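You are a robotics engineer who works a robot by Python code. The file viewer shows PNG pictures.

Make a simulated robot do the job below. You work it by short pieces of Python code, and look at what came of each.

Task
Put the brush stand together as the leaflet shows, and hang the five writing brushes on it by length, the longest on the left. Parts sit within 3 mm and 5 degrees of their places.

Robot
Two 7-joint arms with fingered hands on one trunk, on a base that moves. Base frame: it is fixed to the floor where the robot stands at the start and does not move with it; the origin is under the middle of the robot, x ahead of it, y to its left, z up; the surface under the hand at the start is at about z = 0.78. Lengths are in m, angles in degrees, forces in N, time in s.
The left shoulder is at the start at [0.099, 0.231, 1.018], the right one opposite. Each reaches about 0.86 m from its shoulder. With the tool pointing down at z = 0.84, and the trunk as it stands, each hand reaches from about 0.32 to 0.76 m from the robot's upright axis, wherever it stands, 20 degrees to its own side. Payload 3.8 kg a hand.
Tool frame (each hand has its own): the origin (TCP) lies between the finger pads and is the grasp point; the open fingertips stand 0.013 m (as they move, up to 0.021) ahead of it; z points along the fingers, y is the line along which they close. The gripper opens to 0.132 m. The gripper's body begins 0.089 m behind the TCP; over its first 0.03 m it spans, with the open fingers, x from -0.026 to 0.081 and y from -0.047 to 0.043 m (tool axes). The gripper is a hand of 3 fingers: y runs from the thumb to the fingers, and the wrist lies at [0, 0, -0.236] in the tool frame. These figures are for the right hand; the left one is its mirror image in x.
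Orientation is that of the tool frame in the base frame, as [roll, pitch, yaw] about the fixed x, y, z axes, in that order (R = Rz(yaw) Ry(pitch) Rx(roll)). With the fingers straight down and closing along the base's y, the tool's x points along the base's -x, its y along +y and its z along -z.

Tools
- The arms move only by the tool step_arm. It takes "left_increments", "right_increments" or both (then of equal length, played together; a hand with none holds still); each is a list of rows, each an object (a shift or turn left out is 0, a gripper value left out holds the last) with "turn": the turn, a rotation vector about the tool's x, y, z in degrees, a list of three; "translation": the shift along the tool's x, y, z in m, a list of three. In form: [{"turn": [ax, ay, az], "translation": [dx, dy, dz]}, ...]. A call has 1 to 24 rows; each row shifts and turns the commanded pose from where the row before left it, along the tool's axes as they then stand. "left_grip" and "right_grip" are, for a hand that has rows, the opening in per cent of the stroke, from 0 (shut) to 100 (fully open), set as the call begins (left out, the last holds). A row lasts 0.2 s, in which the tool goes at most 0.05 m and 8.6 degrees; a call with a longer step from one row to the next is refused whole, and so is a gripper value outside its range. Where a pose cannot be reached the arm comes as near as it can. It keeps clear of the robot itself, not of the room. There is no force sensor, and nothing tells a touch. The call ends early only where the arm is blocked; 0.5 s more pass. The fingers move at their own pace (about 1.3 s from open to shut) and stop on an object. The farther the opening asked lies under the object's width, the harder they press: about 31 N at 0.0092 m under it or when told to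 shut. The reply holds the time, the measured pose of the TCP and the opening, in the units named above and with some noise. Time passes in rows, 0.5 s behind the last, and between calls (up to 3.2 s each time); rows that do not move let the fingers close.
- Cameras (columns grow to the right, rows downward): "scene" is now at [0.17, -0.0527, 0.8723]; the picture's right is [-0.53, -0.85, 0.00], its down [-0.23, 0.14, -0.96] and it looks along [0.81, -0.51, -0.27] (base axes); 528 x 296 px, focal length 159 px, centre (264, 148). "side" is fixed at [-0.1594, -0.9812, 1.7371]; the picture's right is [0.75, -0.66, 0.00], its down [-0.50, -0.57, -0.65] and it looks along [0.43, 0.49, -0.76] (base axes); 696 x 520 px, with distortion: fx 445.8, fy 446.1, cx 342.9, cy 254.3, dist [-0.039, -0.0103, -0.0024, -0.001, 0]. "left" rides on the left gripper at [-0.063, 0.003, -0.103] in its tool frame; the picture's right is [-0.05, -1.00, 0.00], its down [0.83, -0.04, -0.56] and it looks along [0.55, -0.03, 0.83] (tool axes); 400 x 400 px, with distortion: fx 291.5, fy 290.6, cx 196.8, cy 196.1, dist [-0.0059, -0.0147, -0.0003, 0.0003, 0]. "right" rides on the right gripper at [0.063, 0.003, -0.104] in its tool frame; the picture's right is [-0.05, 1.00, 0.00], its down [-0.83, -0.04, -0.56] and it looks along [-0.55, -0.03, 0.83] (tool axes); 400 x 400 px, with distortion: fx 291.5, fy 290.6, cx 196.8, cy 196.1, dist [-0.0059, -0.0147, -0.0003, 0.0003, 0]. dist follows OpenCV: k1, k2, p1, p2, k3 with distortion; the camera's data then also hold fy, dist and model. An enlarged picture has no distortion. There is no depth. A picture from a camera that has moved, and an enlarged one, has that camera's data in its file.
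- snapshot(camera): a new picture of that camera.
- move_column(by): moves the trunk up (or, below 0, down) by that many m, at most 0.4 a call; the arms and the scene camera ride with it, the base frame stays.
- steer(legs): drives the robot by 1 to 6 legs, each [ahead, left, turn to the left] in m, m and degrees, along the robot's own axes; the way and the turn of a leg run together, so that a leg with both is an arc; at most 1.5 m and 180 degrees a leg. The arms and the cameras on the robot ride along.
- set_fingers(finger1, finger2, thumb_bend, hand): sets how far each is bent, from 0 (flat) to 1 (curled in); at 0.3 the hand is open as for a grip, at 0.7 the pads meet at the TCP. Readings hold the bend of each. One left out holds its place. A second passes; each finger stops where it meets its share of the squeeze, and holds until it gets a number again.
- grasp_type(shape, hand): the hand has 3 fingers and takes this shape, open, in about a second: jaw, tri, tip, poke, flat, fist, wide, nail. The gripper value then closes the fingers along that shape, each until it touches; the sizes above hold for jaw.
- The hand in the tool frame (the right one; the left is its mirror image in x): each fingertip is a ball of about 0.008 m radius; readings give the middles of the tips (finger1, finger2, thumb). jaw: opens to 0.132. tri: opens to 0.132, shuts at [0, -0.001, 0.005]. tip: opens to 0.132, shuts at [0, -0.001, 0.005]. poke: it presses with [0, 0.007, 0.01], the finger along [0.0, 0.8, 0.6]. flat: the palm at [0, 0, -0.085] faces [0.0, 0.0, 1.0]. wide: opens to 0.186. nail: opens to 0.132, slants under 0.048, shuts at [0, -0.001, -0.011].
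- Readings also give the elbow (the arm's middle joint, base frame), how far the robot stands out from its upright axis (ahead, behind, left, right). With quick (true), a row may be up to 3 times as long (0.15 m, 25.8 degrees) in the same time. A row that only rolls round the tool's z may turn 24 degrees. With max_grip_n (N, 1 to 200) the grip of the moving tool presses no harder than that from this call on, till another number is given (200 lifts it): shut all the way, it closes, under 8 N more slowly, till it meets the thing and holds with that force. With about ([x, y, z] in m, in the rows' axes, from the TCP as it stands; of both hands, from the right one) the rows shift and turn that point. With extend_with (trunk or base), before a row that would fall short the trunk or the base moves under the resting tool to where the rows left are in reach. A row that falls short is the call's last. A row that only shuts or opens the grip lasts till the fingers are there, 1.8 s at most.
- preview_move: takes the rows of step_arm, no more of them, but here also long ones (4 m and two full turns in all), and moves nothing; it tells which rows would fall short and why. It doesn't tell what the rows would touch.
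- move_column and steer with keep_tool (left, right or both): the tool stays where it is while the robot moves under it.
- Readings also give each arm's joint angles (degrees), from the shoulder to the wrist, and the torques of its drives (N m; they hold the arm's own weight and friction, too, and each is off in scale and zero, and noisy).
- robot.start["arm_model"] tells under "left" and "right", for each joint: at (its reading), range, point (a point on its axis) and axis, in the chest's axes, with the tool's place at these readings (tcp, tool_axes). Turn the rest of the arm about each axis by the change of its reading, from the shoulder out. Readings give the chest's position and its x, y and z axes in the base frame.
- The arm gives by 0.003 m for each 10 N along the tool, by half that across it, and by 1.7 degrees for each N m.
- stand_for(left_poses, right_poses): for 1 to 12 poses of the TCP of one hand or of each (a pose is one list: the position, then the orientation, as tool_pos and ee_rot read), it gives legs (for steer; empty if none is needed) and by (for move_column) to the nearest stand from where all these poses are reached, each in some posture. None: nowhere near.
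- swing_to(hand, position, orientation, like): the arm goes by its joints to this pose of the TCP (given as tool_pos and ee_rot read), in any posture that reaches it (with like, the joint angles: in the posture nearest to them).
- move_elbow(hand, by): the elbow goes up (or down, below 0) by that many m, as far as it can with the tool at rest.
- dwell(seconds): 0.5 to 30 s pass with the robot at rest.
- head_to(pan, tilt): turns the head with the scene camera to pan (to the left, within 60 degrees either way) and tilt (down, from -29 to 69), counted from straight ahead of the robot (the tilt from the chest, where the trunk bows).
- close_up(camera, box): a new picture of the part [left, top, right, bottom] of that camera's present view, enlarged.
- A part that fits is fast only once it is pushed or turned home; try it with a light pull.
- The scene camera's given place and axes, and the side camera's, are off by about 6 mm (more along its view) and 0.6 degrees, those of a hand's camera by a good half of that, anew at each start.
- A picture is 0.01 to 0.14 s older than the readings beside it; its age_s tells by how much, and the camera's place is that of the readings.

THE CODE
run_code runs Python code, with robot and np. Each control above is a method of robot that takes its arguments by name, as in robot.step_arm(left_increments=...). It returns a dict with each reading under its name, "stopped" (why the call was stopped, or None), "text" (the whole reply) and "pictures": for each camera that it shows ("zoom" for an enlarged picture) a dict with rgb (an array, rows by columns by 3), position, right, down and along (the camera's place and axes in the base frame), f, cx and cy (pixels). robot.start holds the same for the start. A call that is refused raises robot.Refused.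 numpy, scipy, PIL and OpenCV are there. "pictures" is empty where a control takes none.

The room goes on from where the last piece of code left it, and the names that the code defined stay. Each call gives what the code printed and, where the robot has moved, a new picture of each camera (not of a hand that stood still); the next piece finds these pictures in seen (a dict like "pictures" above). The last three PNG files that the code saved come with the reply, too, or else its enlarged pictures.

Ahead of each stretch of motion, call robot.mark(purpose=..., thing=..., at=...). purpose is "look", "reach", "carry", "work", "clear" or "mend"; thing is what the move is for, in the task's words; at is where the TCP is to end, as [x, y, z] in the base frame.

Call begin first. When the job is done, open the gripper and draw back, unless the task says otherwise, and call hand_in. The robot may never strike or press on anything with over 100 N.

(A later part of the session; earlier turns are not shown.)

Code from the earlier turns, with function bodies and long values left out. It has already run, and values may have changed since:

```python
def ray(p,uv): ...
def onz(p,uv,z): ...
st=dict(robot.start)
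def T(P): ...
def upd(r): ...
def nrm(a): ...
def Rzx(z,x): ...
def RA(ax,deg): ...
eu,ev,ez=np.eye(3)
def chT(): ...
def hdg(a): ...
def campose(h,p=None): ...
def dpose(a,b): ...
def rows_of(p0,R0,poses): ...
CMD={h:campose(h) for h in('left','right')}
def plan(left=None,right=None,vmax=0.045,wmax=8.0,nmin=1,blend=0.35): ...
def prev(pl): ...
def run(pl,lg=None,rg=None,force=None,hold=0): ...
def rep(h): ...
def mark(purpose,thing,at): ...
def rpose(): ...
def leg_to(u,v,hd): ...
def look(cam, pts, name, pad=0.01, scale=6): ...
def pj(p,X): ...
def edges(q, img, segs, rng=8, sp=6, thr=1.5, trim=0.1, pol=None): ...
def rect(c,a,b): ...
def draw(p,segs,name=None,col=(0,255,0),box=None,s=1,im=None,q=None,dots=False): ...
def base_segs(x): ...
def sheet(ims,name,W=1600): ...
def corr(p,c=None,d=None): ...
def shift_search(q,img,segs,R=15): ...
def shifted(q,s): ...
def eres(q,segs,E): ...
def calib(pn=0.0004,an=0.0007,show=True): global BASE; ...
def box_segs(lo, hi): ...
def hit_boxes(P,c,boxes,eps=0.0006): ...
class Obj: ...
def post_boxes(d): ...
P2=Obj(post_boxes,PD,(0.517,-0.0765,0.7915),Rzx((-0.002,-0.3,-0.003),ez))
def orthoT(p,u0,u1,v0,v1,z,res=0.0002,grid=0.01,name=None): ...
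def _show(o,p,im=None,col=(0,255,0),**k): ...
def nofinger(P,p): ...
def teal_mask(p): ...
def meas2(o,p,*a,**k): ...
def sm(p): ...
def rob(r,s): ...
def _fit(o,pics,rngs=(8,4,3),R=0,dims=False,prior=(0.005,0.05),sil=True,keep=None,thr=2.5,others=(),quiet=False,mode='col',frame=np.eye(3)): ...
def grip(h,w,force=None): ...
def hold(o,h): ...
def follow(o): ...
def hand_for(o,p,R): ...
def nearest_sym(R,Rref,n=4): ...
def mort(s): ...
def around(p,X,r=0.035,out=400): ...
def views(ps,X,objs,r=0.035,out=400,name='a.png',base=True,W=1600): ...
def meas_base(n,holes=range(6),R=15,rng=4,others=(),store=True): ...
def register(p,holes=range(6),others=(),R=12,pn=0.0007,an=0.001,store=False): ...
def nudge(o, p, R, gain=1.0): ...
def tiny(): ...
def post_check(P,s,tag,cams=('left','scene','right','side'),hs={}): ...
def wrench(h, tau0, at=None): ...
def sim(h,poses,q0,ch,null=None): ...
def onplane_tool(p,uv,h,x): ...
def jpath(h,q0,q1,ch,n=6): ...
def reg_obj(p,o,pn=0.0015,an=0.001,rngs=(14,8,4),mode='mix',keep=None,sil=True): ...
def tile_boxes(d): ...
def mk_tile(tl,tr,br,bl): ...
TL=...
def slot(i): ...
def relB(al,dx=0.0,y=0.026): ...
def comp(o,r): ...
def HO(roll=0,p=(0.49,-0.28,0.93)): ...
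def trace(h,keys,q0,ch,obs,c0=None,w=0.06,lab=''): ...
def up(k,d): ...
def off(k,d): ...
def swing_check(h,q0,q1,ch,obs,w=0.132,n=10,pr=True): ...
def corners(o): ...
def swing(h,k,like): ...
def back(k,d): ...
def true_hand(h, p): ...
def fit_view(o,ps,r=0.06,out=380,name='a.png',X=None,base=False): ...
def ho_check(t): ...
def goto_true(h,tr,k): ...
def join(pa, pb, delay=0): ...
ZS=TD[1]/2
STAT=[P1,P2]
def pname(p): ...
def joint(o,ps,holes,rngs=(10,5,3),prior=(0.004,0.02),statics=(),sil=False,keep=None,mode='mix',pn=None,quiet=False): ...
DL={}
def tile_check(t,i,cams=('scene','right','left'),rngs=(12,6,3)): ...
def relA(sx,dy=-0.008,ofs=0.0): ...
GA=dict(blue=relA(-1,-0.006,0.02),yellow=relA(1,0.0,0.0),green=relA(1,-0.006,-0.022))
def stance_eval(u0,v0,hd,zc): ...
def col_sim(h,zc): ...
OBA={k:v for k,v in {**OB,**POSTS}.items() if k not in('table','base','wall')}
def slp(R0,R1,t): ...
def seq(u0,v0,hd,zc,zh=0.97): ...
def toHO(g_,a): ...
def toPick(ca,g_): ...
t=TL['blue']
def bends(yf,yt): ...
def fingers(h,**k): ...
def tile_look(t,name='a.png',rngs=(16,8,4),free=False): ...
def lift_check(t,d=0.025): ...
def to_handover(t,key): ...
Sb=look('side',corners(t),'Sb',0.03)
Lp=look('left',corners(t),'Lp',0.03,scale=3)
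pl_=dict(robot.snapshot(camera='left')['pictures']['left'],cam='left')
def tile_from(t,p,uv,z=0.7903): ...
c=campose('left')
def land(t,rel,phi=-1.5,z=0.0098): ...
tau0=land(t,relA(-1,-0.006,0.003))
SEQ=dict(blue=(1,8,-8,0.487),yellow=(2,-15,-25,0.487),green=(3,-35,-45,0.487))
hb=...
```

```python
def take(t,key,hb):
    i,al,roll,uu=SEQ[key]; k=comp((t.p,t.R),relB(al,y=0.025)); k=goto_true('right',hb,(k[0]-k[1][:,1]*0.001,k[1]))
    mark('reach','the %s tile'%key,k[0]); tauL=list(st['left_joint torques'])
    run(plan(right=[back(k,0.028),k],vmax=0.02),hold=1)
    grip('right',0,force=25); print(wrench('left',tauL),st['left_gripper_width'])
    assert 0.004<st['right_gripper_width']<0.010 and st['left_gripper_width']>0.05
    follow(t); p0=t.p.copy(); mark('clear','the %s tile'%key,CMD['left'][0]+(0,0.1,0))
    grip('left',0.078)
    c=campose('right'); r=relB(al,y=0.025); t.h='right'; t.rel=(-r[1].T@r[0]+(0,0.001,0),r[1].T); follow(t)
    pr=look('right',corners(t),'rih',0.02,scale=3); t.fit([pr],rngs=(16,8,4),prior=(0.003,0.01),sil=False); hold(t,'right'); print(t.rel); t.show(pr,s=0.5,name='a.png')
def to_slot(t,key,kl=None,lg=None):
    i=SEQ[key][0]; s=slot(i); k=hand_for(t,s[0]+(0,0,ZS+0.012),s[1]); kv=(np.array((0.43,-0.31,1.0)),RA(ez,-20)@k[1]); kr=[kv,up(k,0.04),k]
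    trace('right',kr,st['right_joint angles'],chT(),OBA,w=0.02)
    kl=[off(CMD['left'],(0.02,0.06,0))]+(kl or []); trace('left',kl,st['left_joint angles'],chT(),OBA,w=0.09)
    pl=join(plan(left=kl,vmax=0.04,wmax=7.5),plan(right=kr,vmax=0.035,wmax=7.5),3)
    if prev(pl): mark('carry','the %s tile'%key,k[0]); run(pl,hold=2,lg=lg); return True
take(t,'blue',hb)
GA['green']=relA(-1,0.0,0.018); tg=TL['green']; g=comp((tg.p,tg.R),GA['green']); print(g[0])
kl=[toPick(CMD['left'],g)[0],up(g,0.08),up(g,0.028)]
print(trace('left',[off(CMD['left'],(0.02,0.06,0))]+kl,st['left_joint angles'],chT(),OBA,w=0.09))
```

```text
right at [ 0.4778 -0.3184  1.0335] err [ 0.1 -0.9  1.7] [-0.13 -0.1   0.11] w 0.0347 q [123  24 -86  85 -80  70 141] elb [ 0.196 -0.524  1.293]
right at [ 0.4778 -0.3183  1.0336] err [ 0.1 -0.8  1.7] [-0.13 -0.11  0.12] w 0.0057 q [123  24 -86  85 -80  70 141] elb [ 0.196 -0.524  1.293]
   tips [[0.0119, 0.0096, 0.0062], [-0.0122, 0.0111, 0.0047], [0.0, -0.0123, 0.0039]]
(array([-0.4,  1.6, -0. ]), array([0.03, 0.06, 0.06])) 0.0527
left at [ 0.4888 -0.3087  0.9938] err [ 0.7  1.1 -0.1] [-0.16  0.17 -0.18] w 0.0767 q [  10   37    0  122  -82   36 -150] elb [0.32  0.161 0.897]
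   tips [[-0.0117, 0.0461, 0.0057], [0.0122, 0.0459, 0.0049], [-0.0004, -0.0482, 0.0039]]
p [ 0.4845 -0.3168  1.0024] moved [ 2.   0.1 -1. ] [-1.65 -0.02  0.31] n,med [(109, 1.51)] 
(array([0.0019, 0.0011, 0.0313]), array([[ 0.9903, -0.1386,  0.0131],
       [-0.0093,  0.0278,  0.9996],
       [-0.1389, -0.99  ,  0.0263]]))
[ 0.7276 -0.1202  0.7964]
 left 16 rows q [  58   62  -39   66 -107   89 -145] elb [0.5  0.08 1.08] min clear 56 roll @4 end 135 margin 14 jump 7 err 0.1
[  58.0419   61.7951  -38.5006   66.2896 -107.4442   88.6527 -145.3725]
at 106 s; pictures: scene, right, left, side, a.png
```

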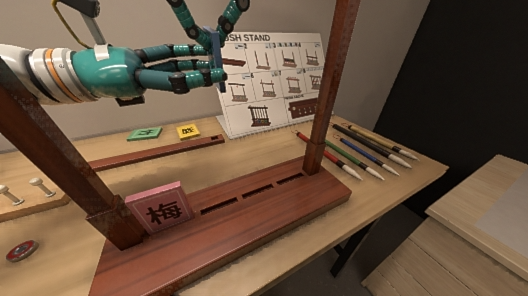

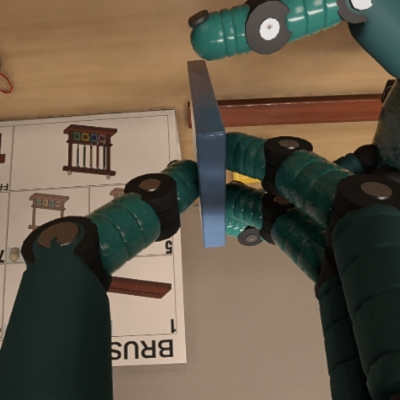

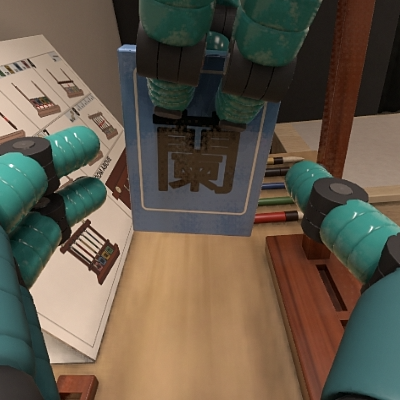

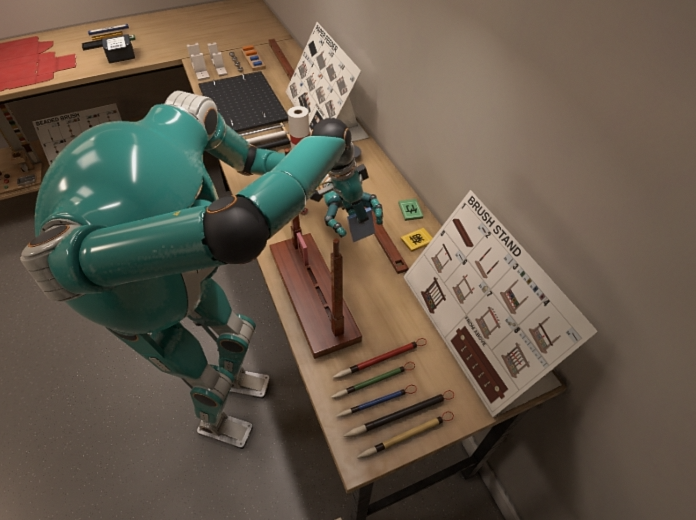

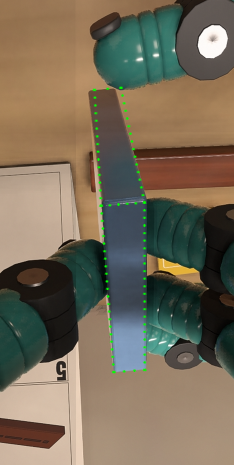

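```python
t.rel=(t.rel[0]-(0,0.0006,0),RA(eu,1.3)@t.rel[1]); print(t.rel[1].round(3))
if to_slot(t,'blue',kl,lg=0.10):
    DL.pop('right',None); DL['scene']=np.zeros(6)
    ps=tile_check(t,1,cams=('scene','right'),rngs=(14,8,4,3))
```

```text
[[ 0.99  -0.139  0.013]
 [-0.006  0.05   0.999]
 [-0.139 -0.989  0.049]]
 right 14 rows q [105  20 -85  94 -82  73  57] elb [ 0.21 -0.54  1.19] min clear 27 postR @13 end 27 margin 35 jump 8 err 0.0
 left 16 rows q [  58   62  -39   66 -107   89 -145] elb [0.5  0.08 1.08] min clear 56 roll @4 end 135 margin 14 jump 7 err 0.1
18 rows: every row is in reach
left at [ 0.7271 -0.1208  0.8243] err [-0.5 -0.6 -0. ] [0.06 0.09 0.09] w 0.0983 q [  58   62  -38   66 -108   89 -145] elb [0.503 0.078 1.076]
right at [ 0.373  -0.2742  0.8911] err [ 1.1 -1.8 -0.2] [-0.11  0.11  0.02] w 0.0053 q [105  20 -85  93 -81  73  57] elb [ 0.204 -0.538  1.188]
moved [ 1.3 -0.4 -1.6] [ 0.69 -0.8   0.62]
   scene obj 36/0.2 base 88/0.4 shift [-0.2  0.4  0.1]
   right obj 56/0.7 base 19/0.1 shift [ 0.9 -0.1 -0.6]
bottom-slot [ 2.8 -1.9 10.2] [ 0.58 -0.7   0.63]
at 111 s; pictures: scene, right, left, side, a.png
```

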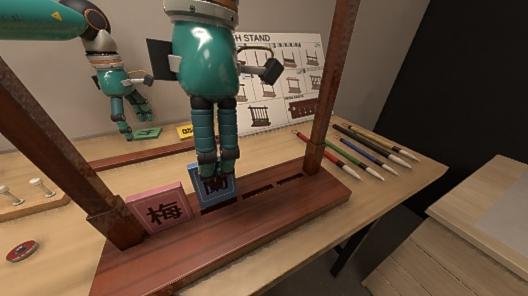

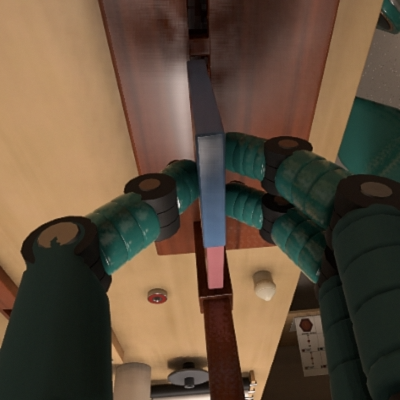

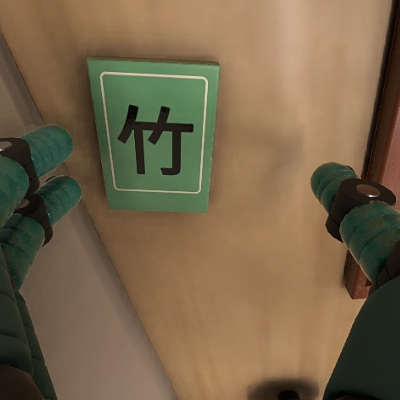

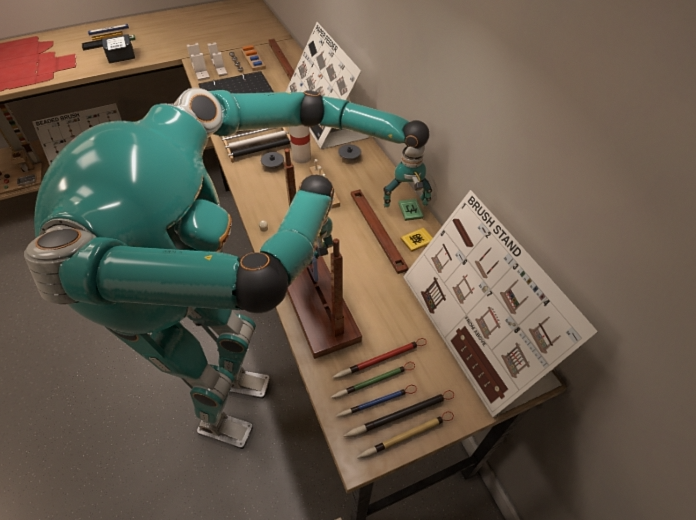

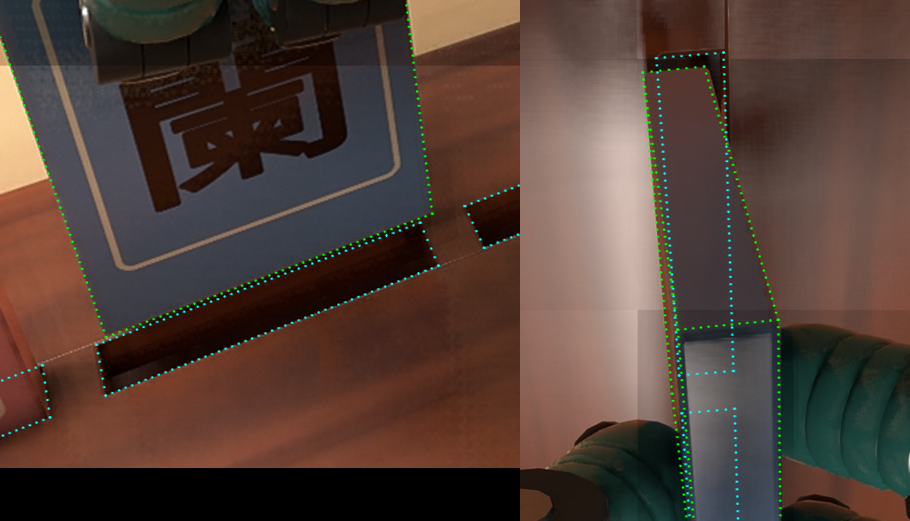

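```python
s=slot(1)
run(plan(right=nudge(t,s[0]+(0.0003,0,ZS+0.003),s[1]),vmax=0.006),hold=2)
ps=tile_check(t,1,cams=('scene','right'),rngs=(6,3))
views(ps,s[0]+(0,-0.028,0.004),[],r=0.016,out=400,base=False,name='b.png')
```

```text
right at [ 0.3703 -0.2715  0.885 ] err [ 0.  -1.7  0.9] [0.01 0.18 0.23] w 0.0053 q [105  19 -86  92 -81  73  58] elb [ 0.212 -0.535  1.186]
moved [0.  0.  0.2] [-0.12 -0.16 -0.05]
   scene obj 36/0.2 base 65/0.4 shift [-0.2  0.3  0.1]
   right obj 57/0.6 base 19/0.3 shift [ 1.  -0.  -0.8]
bottom-slot [-0.7  0.2  4.4] [ 0.   -0.09  0.16]
at 112 s; pictures: scene, right, side, a.png, b.png
```

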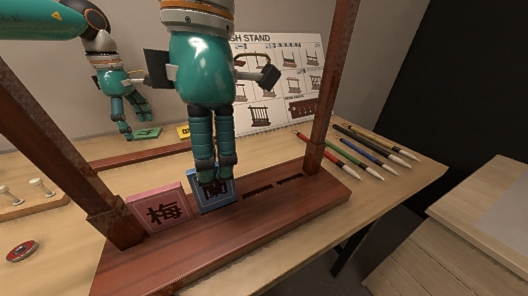

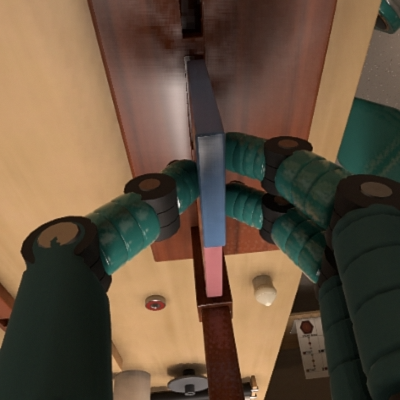

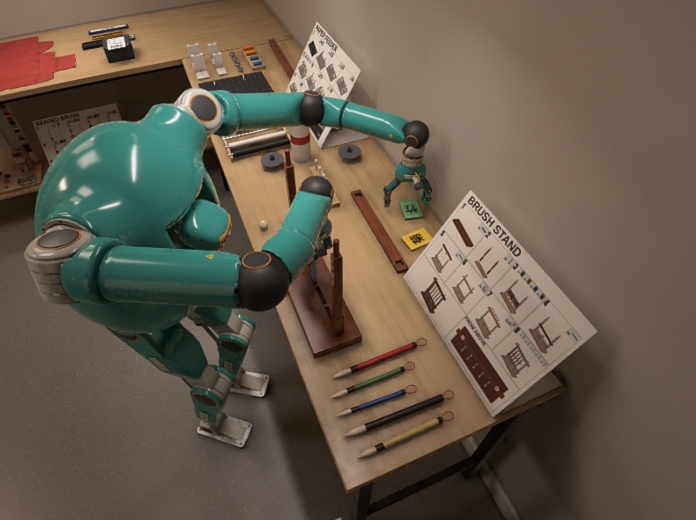

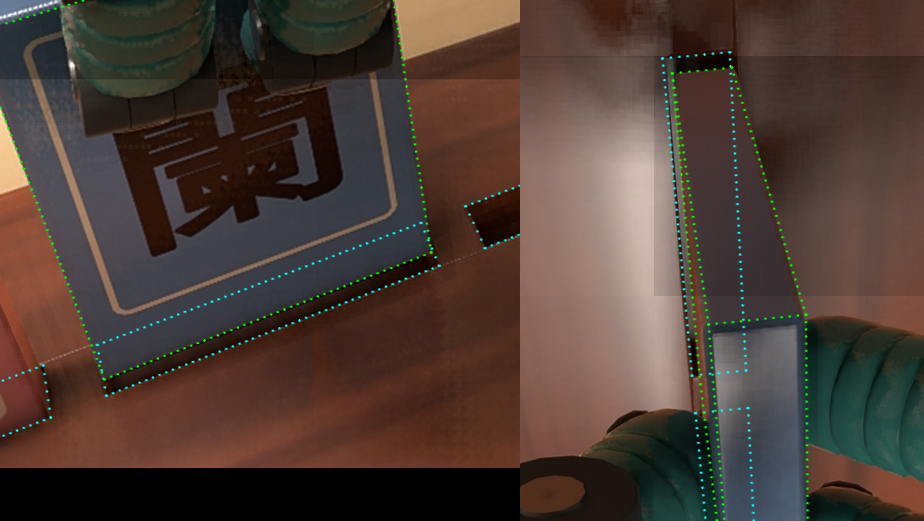

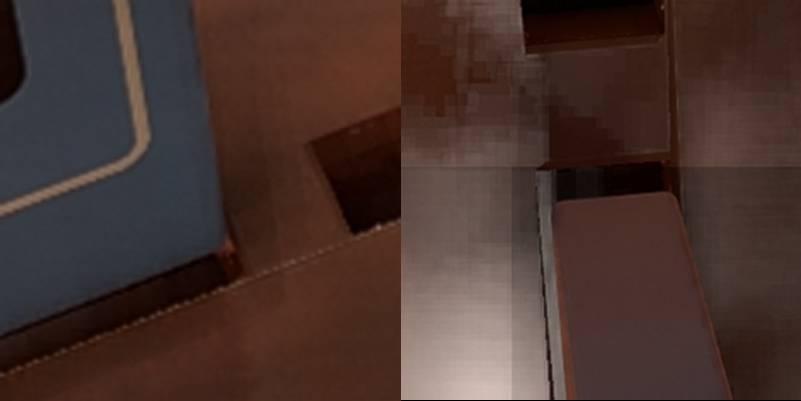

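```python
def seat_tile(t,key,du=0.0,cams=('scene',)):
    i=SEQ[key][0]; s=slot(i); tau0=list(st['right_joint torques']); Rh=slp(t.R,s[1],0.6)
    k=nudge(t,s[0]+Rh[:,1]*ZS+(du,0,0.0025),Rh)
    mark('work','the %s tile, into its slot'%key,k[0]-(0,0,0.013))
    run(plan(right=[k,up(k,-0.0085)],vmax=0.003)); F=wrench('right',tau0); print(F); follow(t); print('depth',(t.p-t.R[:,1]*ZS-s[0])*1000)
    if F[0][2]<4:
        run(plan(right=up(k,-0.0145),vmax=0.003),hold=1); print(wrench('right',tau0))
    return tile_check(t,i,rngs=(6,3),cams=cams)
ps=seat_tile(t,'blue',0.0002)
```

```text
right at [ 0.3717 -0.2709  0.8734] err [ 0.5 -0.9 -0.2] [-0.05  0.07 -0.13] w 0.0052 q [104  18 -87  92 -82  72  58] elb [ 0.21  -0.534  1.177]
(array([ 0.6, -0.2, -0.6]), array([ 0.03,  0.1 , -0.  ]))
depth [ 0.8167  0.7588 -7.1984]
right at [ 0.3734 -0.2719  0.871 ] err [ 2.1 -1.9  3.4] [-0.05  0.06 -0.11] w 0.0055 q [104  18 -87  92 -83  72  58] elb [ 0.212 -0.532  1.177]
(array([ 0.6, -0.1,  3.9]), array([-0.04,  0.1 ,  0.01]))
moved [-1.1  0.8  0.6] [ 0.05  0.11 -0.02]
   scene obj 25/0.3 base 68/0.4 shift [-0.2  0.4  0.2]
bottom-slot [ 1.3  0.5 -9. ] [-0.01 -0.04 -0.29]
at 114 s; pictures: scene, right, side, a.png
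```

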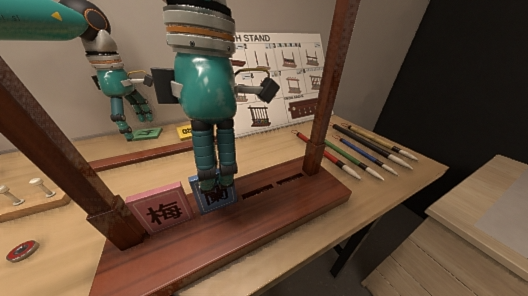

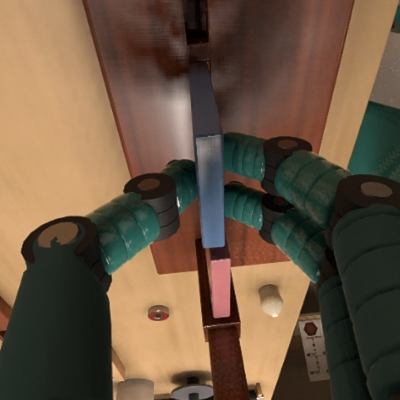

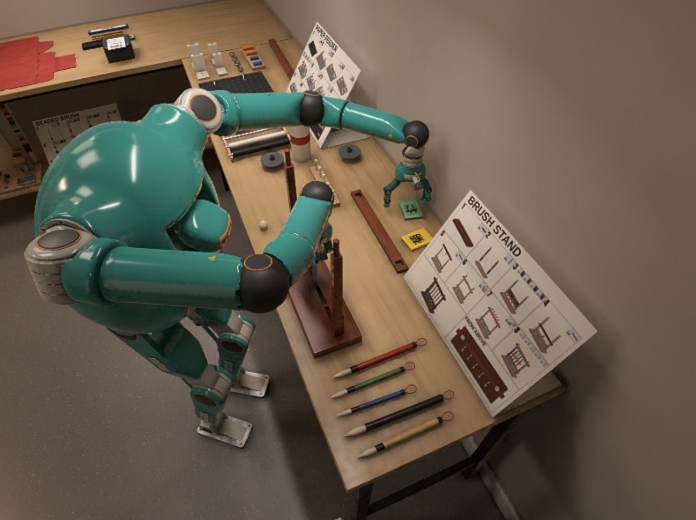

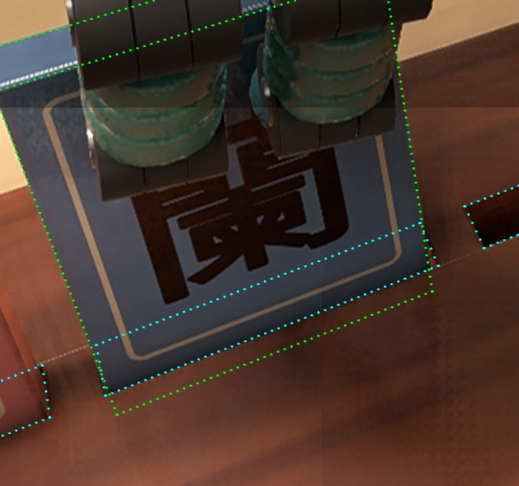

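```python
def release_tile(t,key,nxt=None):
    mark('clear','the %s tile'%key,(0.35,-0.31,1.02))
    c=CMD['right']; run(plan(right=up(c,0.003),vmax=0.004),rg=0.034,hold=2)
    c=CMD['right']; ks=[back(c,0.045),nxt or (np.array((0.36,-0.31,1.03)),RA(ez,-35)@Rzx(-ez,-ev))]
    trace('right',ks,st['right_joint angles'],chT(),OBA,w=0.034); run(plan(right=ks,vmax=0.04))
    t.h=None; s=slot(SEQ[key][0]); t.p=s[0]+(0,0,ZS-0.01); t.R=s[1]; STAT.append(t)
release_tile(t,'blue')
t=TL['green']; pl_=dict(robot.snapshot(camera='left')['pictures']['left'],cam='left')
print(pj(pl_,[t.p+t.R@np.array(x) for x in[(-.0287,.04,.0047),(.0287,.04,.0047),(.0287,-.04,.0047),(-.0287,-.04,.0047)]]).round())
Lp=tile_look(t,rngs=(8,5,3)); print('edge',T(onz(corr(pl_),np.array((20.,85)),0.781)),T(onz(corr(pl_),np.array((172.,390)),0.781)))
```

```text
right at [ 0.3718 -0.2703  0.8719] err [ 0.5 -0.2  1.3] [-0.02  0.11 -0.13] w 0.0315 q [104  18 -87  92 -83  72  58] elb [ 0.21  -0.531  1.178]
 right 7 rows q [121  29 -80  99 -71  83  93] elb [ 0.18 -0.55  1.29] min clear 28 postR @0 end 68 margin 31 jump 8 err 0.0
right at [ 0.3602 -0.3089  1.033 ] err [0.2 1.1 3. ] [-0.04  0.17 -0.1 ] w 0.0339 q [121  29 -80  98 -71  84  93] elb [ 0.18  -0.545  1.292]
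[[ 88.  54.]
 [224.  61.]
 [210. 212.]
 [109. 208.]]
p [ 0.7463 -0.1238  0.7868] moved [1.1 0.3 0.8] [ 0.01 -0.    0.03] n,med [(51, 0.21)] 
edge [ 0.8047 -0.1616  0.781 ] [0.8012 0.1603 0.781 ]
at 117 s; pictures: scene, right, side, a.png
```

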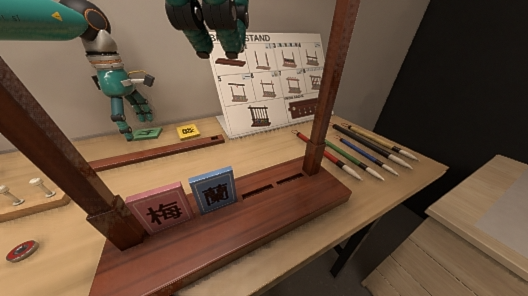

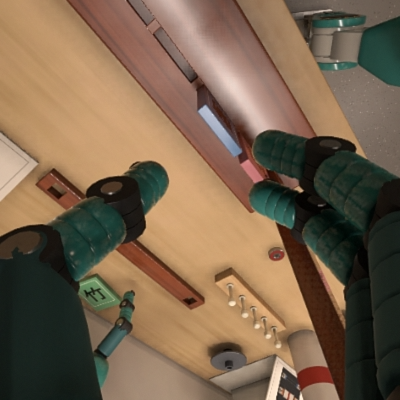

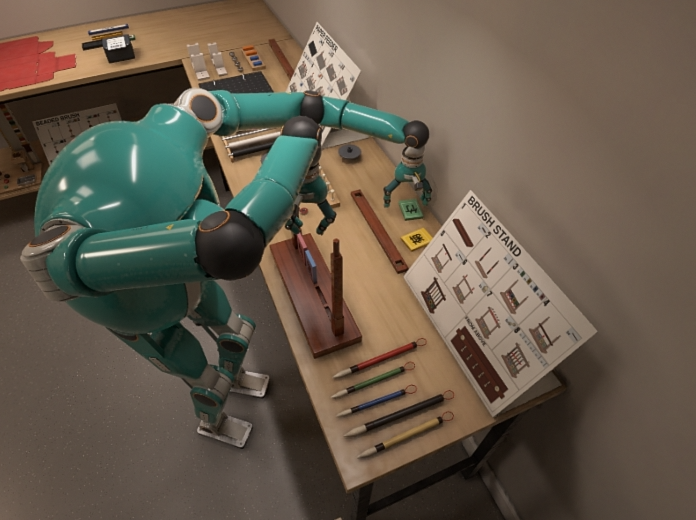

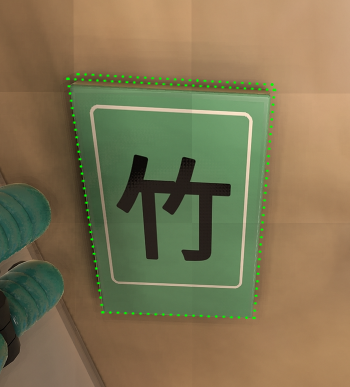

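```python
t.p[2]=0.7858; mark('reach','the green tile',t.p)
tau0=land(t,relA(-1,0.0,0.017)); F=wrench('left',tau0)
if campose('left')[0][2]-t.p[2]<0.0125:
    grip('left',0,force=20); print(wrench('left',tau0))
    c=campose('left'); t.p=t.p-c[1][:,1]*((t.p-c[0])@c[1][:,1]); t.p[2]=0.7855
    tile_look(t,free=True,rngs=(8,5,3)); hold(t,'left'); print(t.rel)
```

```text
left at [ 0.7303 -0.1213  0.7968] err [ 0.6 -1.1  1.2] [-0.22  0.4   0.04] w 0.0983 q [  56   60  -39   65 -109   84 -146] elb [0.5   0.077 1.063]
(array([-1. ,  0.1,  2. ]), array([ 0.02, -0.06, -0.  ])) rel z 0.011030955624744654
left at [ 0.7301 -0.1213  0.7963] err [ 0.4 -1.1  0.7] [-0.2   0.45  0.06] w 0.0519 q [  56   60  -39   65 -109   84 -146] elb [0.5   0.077 1.063]
   tips [[-0.0121, 0.0326, 0.0044], [0.0122, 0.0332, 0.0057], [0.0003, -0.0357, 0.0043]]
(array([-1.1, -0.3,  0.3]), array([ 0.11, -0.15,  0.05]))
p [ 0.7296 -0.12    0.7854] moved [-0.8  0.4 -0.1] [ 0.04 -0.1   1.09] n,med [(74, 0.49)] 
(array([ 0.0012, -0.0009,  0.0109]), array([[-0.018 , -0.9998, -0.0061],
       [-0.9997,  0.0178,  0.0177],
       [-0.0176,  0.0064, -0.9998]]))
at 121 s; pictures: scene, left, side, a.png
```

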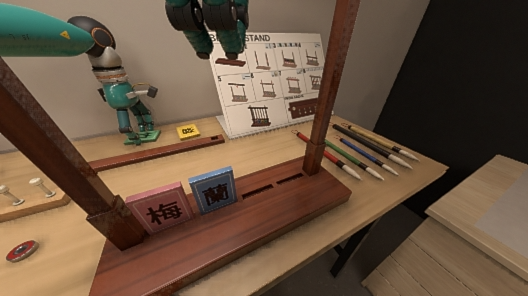

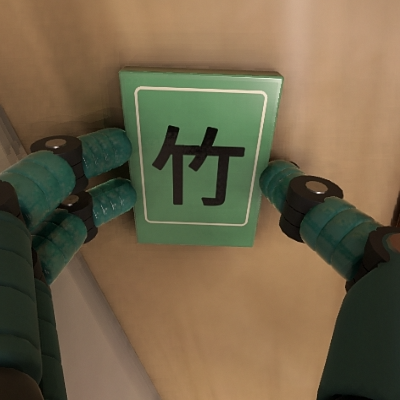

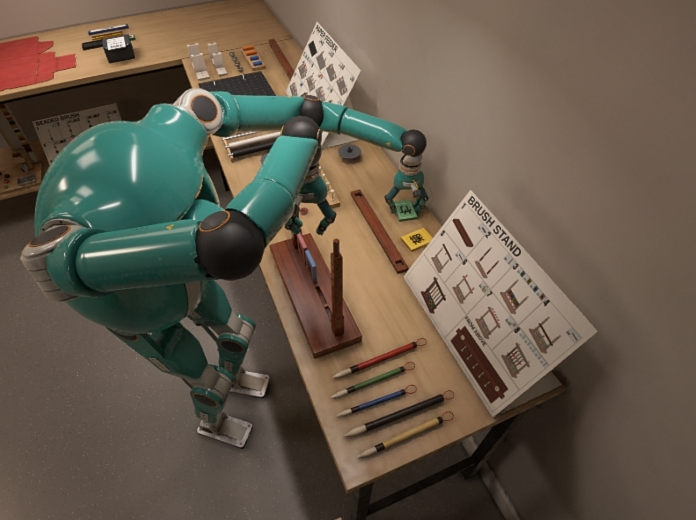

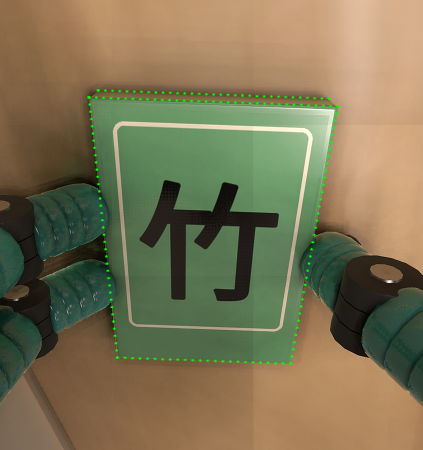

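```python
ch=chT()
for al,roll,uu,zh in[(-35,-25,0.48,1.0),(-35,-20,0.475,0.98),(-32,-25,0.48,0.98),(-35,-35,0.48,1.0)]:
    print(al,roll,uu,zh); HP=HO(roll,(uu,-0.32,zh)); a=hand_for(t,*HP); b=comp(HP,relB(al,y=0.025)); c=CMD['left']
    trace('left',[up(c,0.06)]+toHO(c,a)[1:],st['left_joint angles'],ch,OBA)
    qb=trace('right',[(b[0]+(-0.06,0,0.05),b[1]),back(b,0.045),b],st['right_joint angles'],ch,OBA,w=0.035)
    s=slot(3); k=comp((s[0]+(0,0,0.03),s[1]),relB(al,y=0.025))
    trace('right',[((0.43,-0.33,0.99),RA(ez,-20)@slp(k[1],Rzx(-ez,-ev),0.4)),off(k,(0,0.015,0.05)),k],qb,ch,OBA,c0=b,w=0.02)
```

```text
-35 -25 0.48 1.0
 left 16 rows q [   9   42   -2  124  -81   31 -166] elb [0.33 0.18 0.92] min clear 54 postL @14 end 56 margin 0 jump 8 err 0.1
 right 11 rows q [124   6 -89  46 -60  96 117] elb [ 0.23 -0.43  1.26] min clear 70 postR @0 end 100 margin 13 jump 21 err 0.0
 right 15 rows q [ 117   10 -107   92  -93   87   68] elb [ 0.23 -0.47  1.23] min clear 27 postR @14 end 27 margin 16 jump 8 err 0.0
-35 -20 0.475 0.98
 left 15 rows q [   8   40   -3  123  -79   32 -166] elb [0.32 0.17 0.91] min clear 52 postL @13 end 52 margin 1 jump 9 err 0.1
 right 12 rows q [122   0 -91  35 -59 101 112] elb [ 0.24 -0.41  1.24] min clear 69 postR @0 end 86 margin 7 jump 29 err 0.0
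 right 15 rows q [ 118   10 -108   92  -93   86   68] elb [ 0.23 -0.47  1.23] min clear 27 postR @14 end 27 margin 13 jump 8 err 0.0
-32 -25 0.48 0.98
 left 16 rows q [   9   27    5  122  -87   45 -169] elb [0.29 0.13 0.87] min clear 54 postL @14 end 56 margin 0 jump 18 err 0.1
 right 11 rows q [122   9 -89  54 -63  90 121] elb [ 0.23 -0.45  1.26] min clear 70 postR @0 end 90 margin 20 jump 17 err 0.0
 right 15 rows q [ 116   13 -105   93  -94   86   67] elb [ 0.23 -0.49  1.23] min clear 20 postR @14 end 20 margin 19 jump 8 err 0.0
-35 -35 0.48 1.0
 left 16 rows q [  10   29    5  125  -90   45 -172] elb [0.3  0.13 0.88] min clear 44 postL @14 end 48 margin 0 jump 25 err 3.4
 right 11 rows q [124  16 -88  67 -66  84 128] elb [ 0.22 -0.48  1.28] min clear 70 postR @0 end 104 margin 27 jump 13 err 0.1
 right 15 rows q [ 116   11 -106   92  -94   88   68] elb [ 0.23 -0.48  1.22] min clear 27 postR @14 end 27 margin 18 jump 8 err 0.0
at 121 s; pictures: none, as the robot has not moved
```

```python
SEQ['green']=(3,-35,-25,0.476)
_relB=relB
DX=[0.003]
def relB(al,dx=None,y=0.026): return _relB(al,DX[0] if dx is None else dx,y)
mark('carry','the green tile',(0.48,-0.31,1.0))
if lift_check(t) and to_handover(t,'green'):
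    ps=ho_check(t); hb=true_hand('right',ps[1]); print('tile in right hand',hb[1].T@(t.p-hb[0]),(hb[1].T@t.R).round(3))
```

```text
left at [ 0.7283 -0.1209  0.8202] err [-1.4 -0.7 -0.4] [-0.19  0.49  0.01] w 0.0519 q [  57   62  -39   67 -108   87 -145] elb [0.504 0.083 1.075]
p [ 0.7277 -0.1194  0.8088] moved [-0.1  0.2 -0.5] [ 0.24 -0.29 -0.11] n,med [(74, 0.3)] 
slip 0.6 0.0519
 left 15 rows q [   9   42   -3  125  -80   31 -167] elb [0.33 0.18 0.92] min clear 51 postL @13 end 53 margin 0 jump 9 err 0.1
 right 11 rows q [124   8 -89  50 -60  95 119] elb [ 0.23 -0.44  1.27] min clear 70 postR @0 end 100 margin 15 jump 19 err 0.0
16 rows: every row is in reach
left at [ 0.4751 -0.3068  1.0028] err [-1.1  1.7  1.4] [0.13 0.26 0.07] w 0.0518 q [   8   39    0  125  -83   34 -165] elb [0.321 0.171 0.908]
right at [ 0.4712 -0.3203  1.0717] err [-0.2 -0.3  1. ] [-0.32 -0.01  0.17] w 0.0339 q [128   5 -88  40 -58 101 115] elb [ 0.231 -0.421  1.284]
p [ 0.4746 -0.3185  1.0013] moved [-0.3 -0.3 -0. ] [-0.28  0.01  0.29] n,med [(73, 0.28), (92, 0.4), (80, 2.48)] 
cam shift [ 2.1044 -1.5657 -2.0547] [-0. -0. -0.] 43 0.7667757313213502
tile in right hand [-0.0131  0.0037  0.067 ] [[ 0.822  0.57   0.004]
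 [-0.002 -0.004  1.   ]
 [ 0.57  -0.822 -0.003]]
at 126 s; pictures: scene, right, left, side, a.png
```

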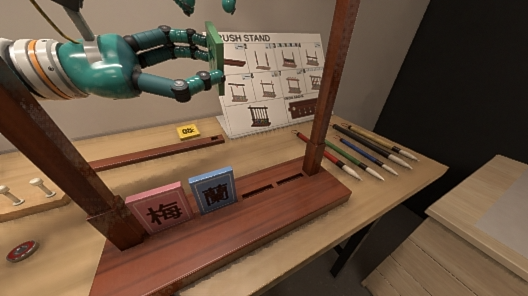

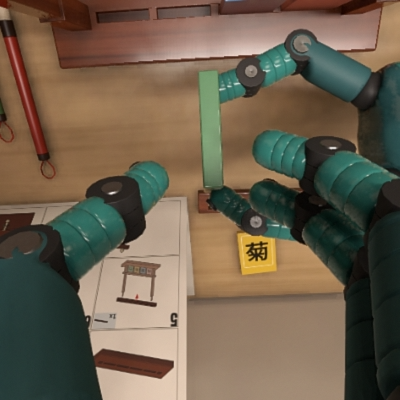

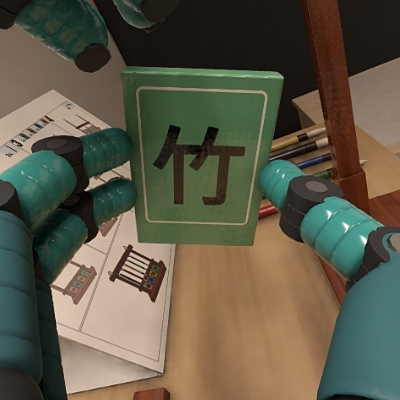

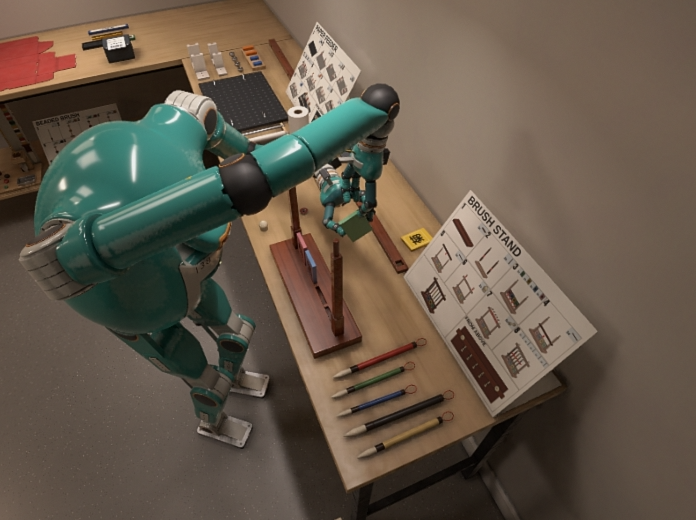

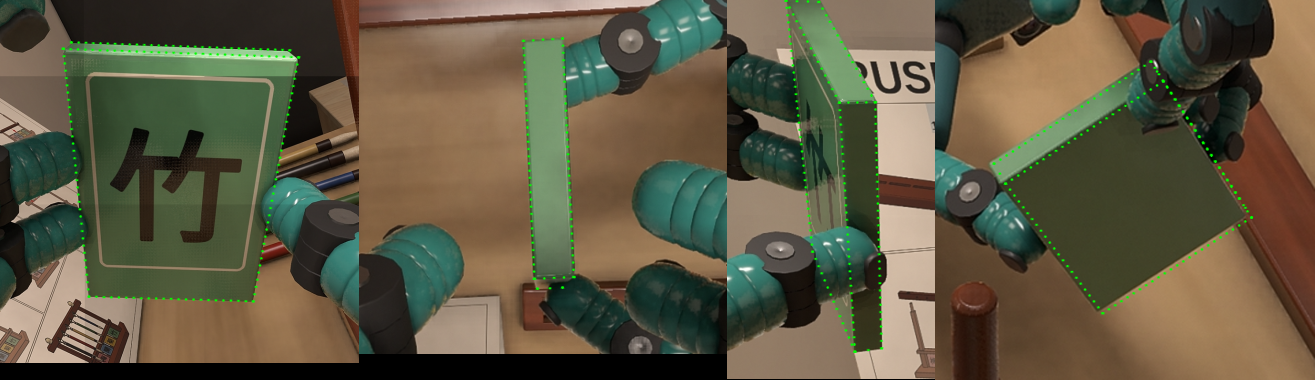

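```python
take(t,'green',hb)
ty=TL['yellow']; GA['yellow']=relA(1,0.002,0.0); g=comp((ty.p,ty.R),GA['yellow']); print(g[0])
kl=[((0.61,-0.18,0.96),Rzx(-ez-0.7*ev,hdg(110))),up(g,0.08),up(g,0.028)]
trace('left',[off(CMD['left'],(0.02,0.06,0))]+kl+[g],st['left_joint angles'],chT(),OBA,w=0.08)
s=slot(3); k=hand_for(t,s[0]+(0,0,ZS+0.012),s[1]); kr=[((0.43,-0.33,1.0),RA(ez,-20)@slp(k[1],Rzx(-ez,-ev),0.4)),off(k,(0,0.015,0.04)),k]
trace('right',kr,st['right_joint angles'],chT(),OBA,w=0.02)
```

```text
right at [ 0.4597 -0.3185  1.0301] err [-0.7 -0.8  1.4] [-0.29  0.06 -0.16] w 0.0339 q [124   8 -89  50 -60  95 120] elb [ 0.233 -0.441  1.266]
right at [ 0.4596 -0.3182  1.03  ] err [-0.8 -0.5  1.3] [-0.23  0.1  -0.13] w 0.0056 q [124   8 -89  50 -59  95 120] elb [ 0.233 -0.441  1.266]
   tips [[0.0122, 0.0098, 0.005], [-0.0119, 0.0105, 0.0046], [0.0003, -0.0108, 0.0029]]
(array([-0.4,  4.2,  1.2]), array([-0.12, -0.07, -0.26])) 0.0518
left at [ 0.4754 -0.3069  1.003 ] err [-0.9  1.6  1.6] [0.14 0.25 0.05] w 0.0773 q [   9   39    0  125  -83   34 -165] elb [0.326 0.17  0.908]
   tips [[-0.0114, 0.0466, 0.0052], [0.0117, 0.0469, 0.0063], [0.0, -0.0486, 0.0039]]
p [ 0.4725 -0.3161  1.0045] moved [0.6 1.3 0.8] [-0.21  0.01  0.38] n,med [(52, 0.69)] 
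(array([-0.0173,  0.0023,  0.0228]), array([[ 0.8192,  0.5735,  0.0059],
       [-0.0076,  0.0006,  1.    ],
       [ 0.5735, -0.8192,  0.0048]]))
[ 0.7027 -0.2431  0.7957]
 left 24 rows q [  67   46  -44   56 -114   87  -31] elb [ 0.5  -0.02  1.06] min clear 44 leaf @20 end 61 margin 0 jump 12 err 0.1
 right 15 rows q [ 119   12 -106   92  -92   88   66] elb [ 0.23 -0.48  1.24] min clear 23 postR @14 end 23 margin 16 jump 8 err 0.0
at 129 s; pictures: scene, right, left, side, a.png
```

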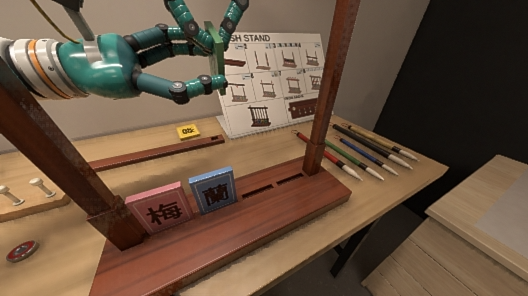

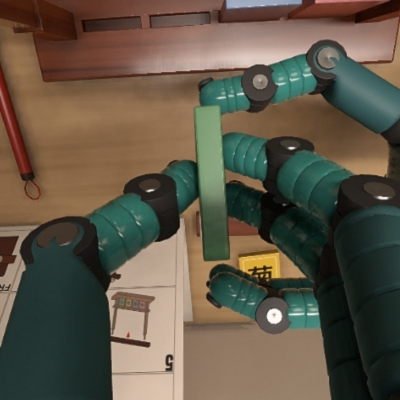

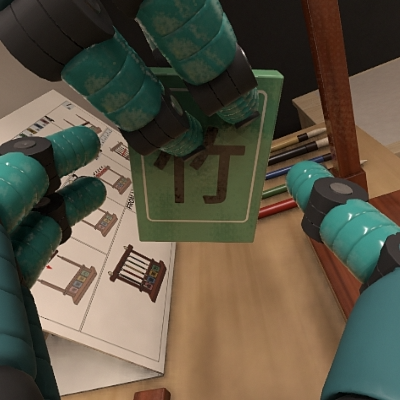

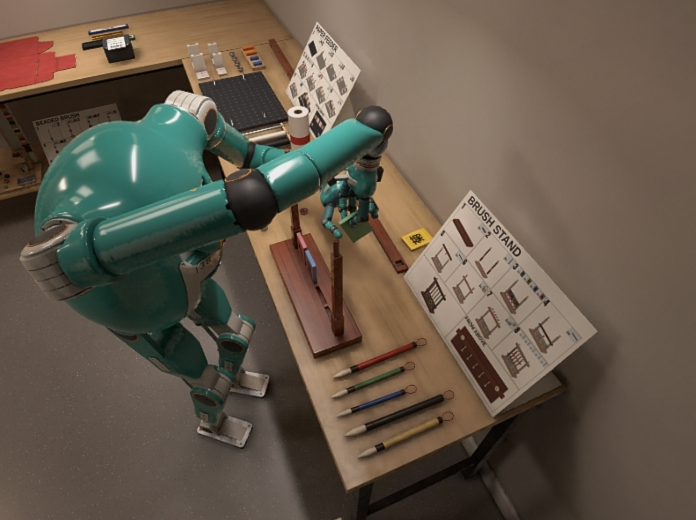

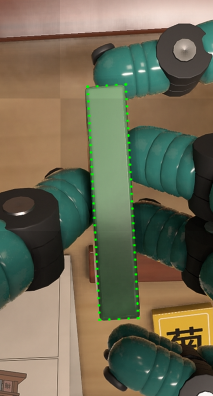

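```python
k=hand_for(t,s[0]+(0,0.002,ZS+0.012),s[1]); kr[1:]=[off(k,(0,0.015,0.04)),k]
pl=join(plan(left=[off(CMD['left'],(0.015,0.06,0))]+kl,vmax=0.04,wmax=8),plan(right=kr,vmax=0.035,wmax=7.5),3)
if prev(pl):
    mark('carry','the green tile',k[0]); run(pl,hold=1,lg=0.074)
    def tile_check(t,i,cams=('scene','right'),rngs=(12,6,3),holes=None,prior=(0.004,0.02)):
        follow(t); s=slot(i); pts=list(corners(t))+[s[0]+(0,0.10,0),s[0]+(0,-0.06,0)]
        ps=[look(c,pts,c[:2]+'t',0.012,scale=6 if c in('scene','side') else 4) for c in cams]
        for p in ps:
            if p['cam'] in DL: p['d']=DL[p['cam']].copy()
        joint(t,ps,[holes or list(range(2+i,6))]*len(ps),rngs=rngs,keep=lambda P,p:P[:,1]<0.02,statics=[P2],prior=prior)
        for p in ps: DL[p['cam']]=p['d'].copy()
        hold(t,'right'); bot=t.p-t.R[:,1]*ZS; print('bottom-slot',*dpose((bot,t.R),s))
        views(ps,s[0]+(0,0,0.012),[t],r=0.05,out=520); return ps
    ps=tile_check(t,3,rngs=(14,8,4,3),holes=[4,5])
```

```text
24 rows: every row is in reach
left at [ 0.7026 -0.2421  0.8239] err [-0.1  1.   0.3] [-0.03  0.13 -0.04] w 0.0741 q [  69   48  -45   59 -111   90  -29] elb [ 0.509 -0.012  1.07 ]
right at [ 0.3737 -0.4058  0.8912] err [ 0.9 -0.7  2.5] [-0.1   0.06 -0.04] w 0.006 q [ 119   12 -105   92  -92   89   66] elb [ 0.226 -0.481  1.241]
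moved [ 2.   0.1 -0.4] [ 0.4  -0.59  0.66]
   scene obj 50/0.4 base 73/0.4 shift [-0.4  0.4  0.3]
   right obj 0/0.0 base 32/0.3 shift [ 0.9 -1.1 -0.3]
bottom-slot [ 3.3  1.6 14.1] [ 0.29 -0.53  0.62]
at 135 s; pictures: scene, right, left, side, a.png
```

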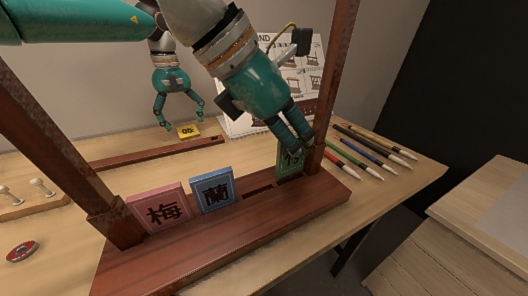

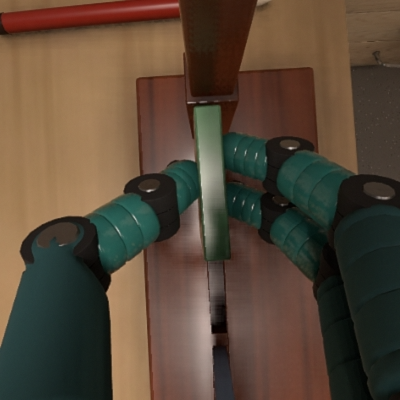

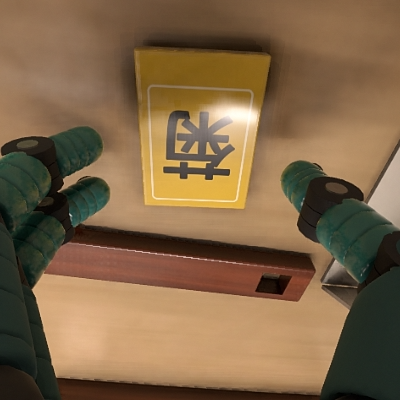

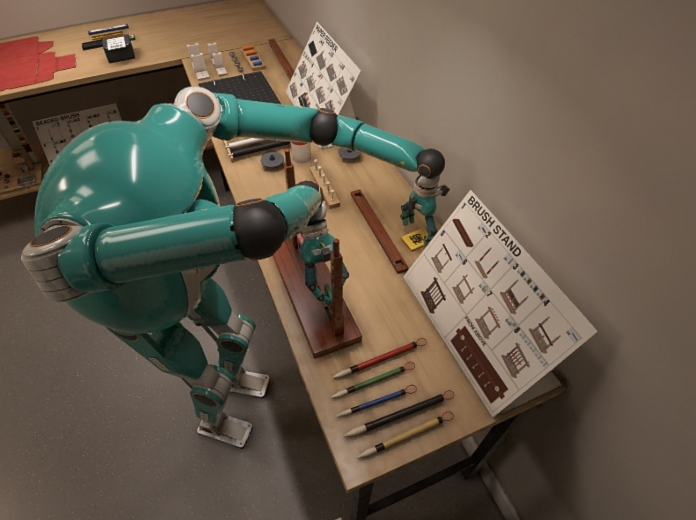

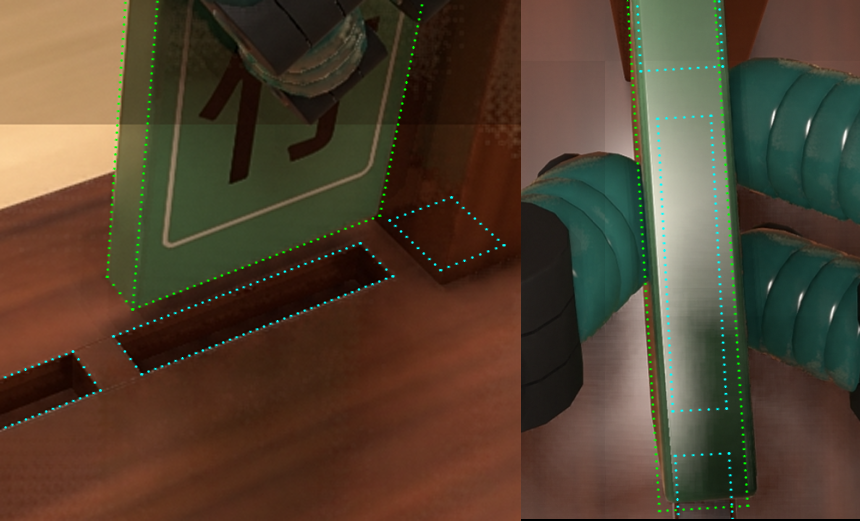

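```python
def tile_check(t,i,cams=('scene','right','side'),rngs=(12,6,3),holes=None,prior=(0.004,0.02)):
    follow(t); s=slot(i); pts=list(corners(t))+[s[0]+(0,0.10,0),s[0]+(0,-0.06,0)]
    ps=[look(c,pts,c[:2]+'t',0.012,scale=6 if c in('scene','side') else 4) for c in cams]
    for p in ps:
        if p['cam'] in DL: p['d']=DL[p['cam']].copy()
    joint(t,ps,[holes or list(range(2+i,6))]*len(ps),rngs=rngs,keep=lambda P,p:(P[:,1]<0.02)|(p['cam']=='right'),statics=[P2],prior=prior)
    for p in ps: DL[p['cam']]=p['d'].copy()
    hold(t,'right'); bot=t.p-t.R[:,1]*ZS; print('bottom-slot',*dpose((bot,t.R),s))
    views(ps,s[0]+(0,0,0.012),[t],r=0.05,out=520); return ps
t.rel=(t.rel[0]+(0,0.001,0),t.rel[1])
ps=tile_check(t,3,rngs=(12,8,4,3),holes=[4,5])
```

```text
moved [ 0.8 -0.4 -0.2] [ 0.63 -1.01  0.28]
   scene obj 51/0.6 base 73/0.4 shift [-0.5  0.3  0.4]
   right obj 93/0.9 base 32/0.4 shift [ 1.  -0.9 -0.7]
   side obj 20/2.1 base 11/0.9 shift [ 0.  -0.1 -0. ]
bottom-slot [ 3.7  1.6 13.9] [ 0.92 -1.54  0.9 ]
at 135 s; pictures: a.png
```

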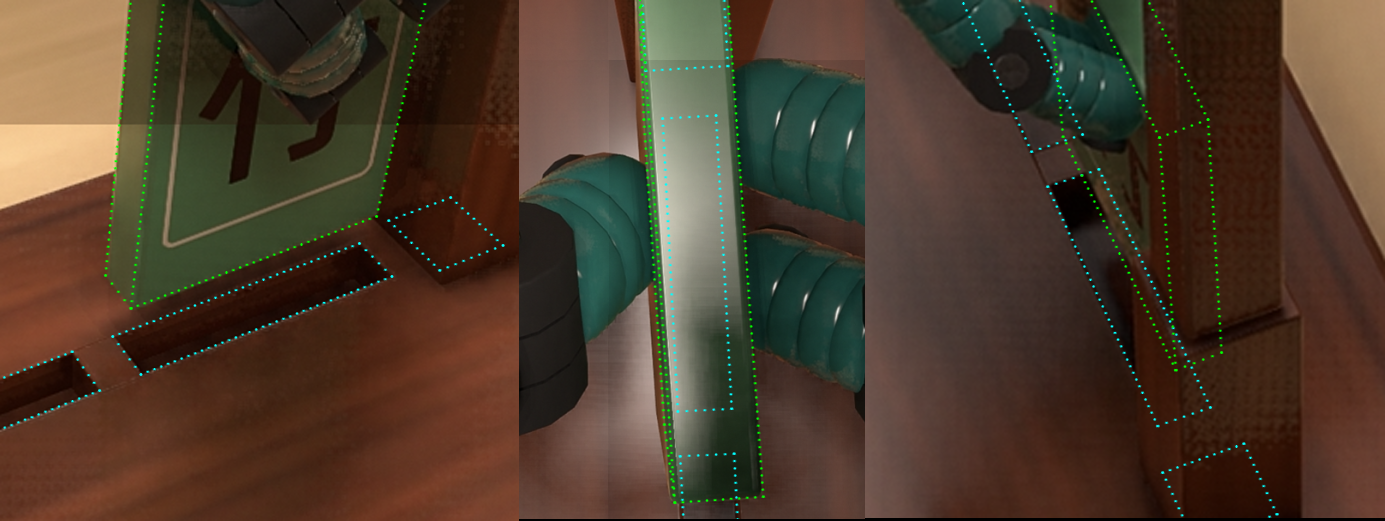

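```python
run(plan(right=nudge(t,s[0]+(-0.0007,0.0005,ZS+0.0045),s[1]),vmax=0.006),hold=2)
ps=tile_check(t,3,rngs=(6,3),holes=[4,5])
views([ps[0],ps[2]],s[0]+(0,0.02,0.003),[],r=0.02,out=500,base=False,name='b.png')
```

```text
right at [ 0.3708 -0.4076  0.8803] err [ 0.6 -2.5  1. ] [-0.12  0.05 -0.1 ] w 0.006 q [ 117   10 -106   90  -91   90   66] elb [ 0.234 -0.471  1.228]
moved [-0.   1.2  0.9] [0.79 0.41 0.13]
   scene obj 51/0.7 base 37/0.4 shift [-0.5  0.2  0.6]
   right obj 94/0.3 base 30/1.0 shift [ 0.9 -0.2 -0.2]
   side obj 25/2.3 base 0/0.0 shift [ 0.  -0.1 -0.1]
bottom-slot [-1.3  0.4  3.9] [0.77 0.4  0.07]
at 136 s; pictures: scene, right, side, a.png, b.png
```

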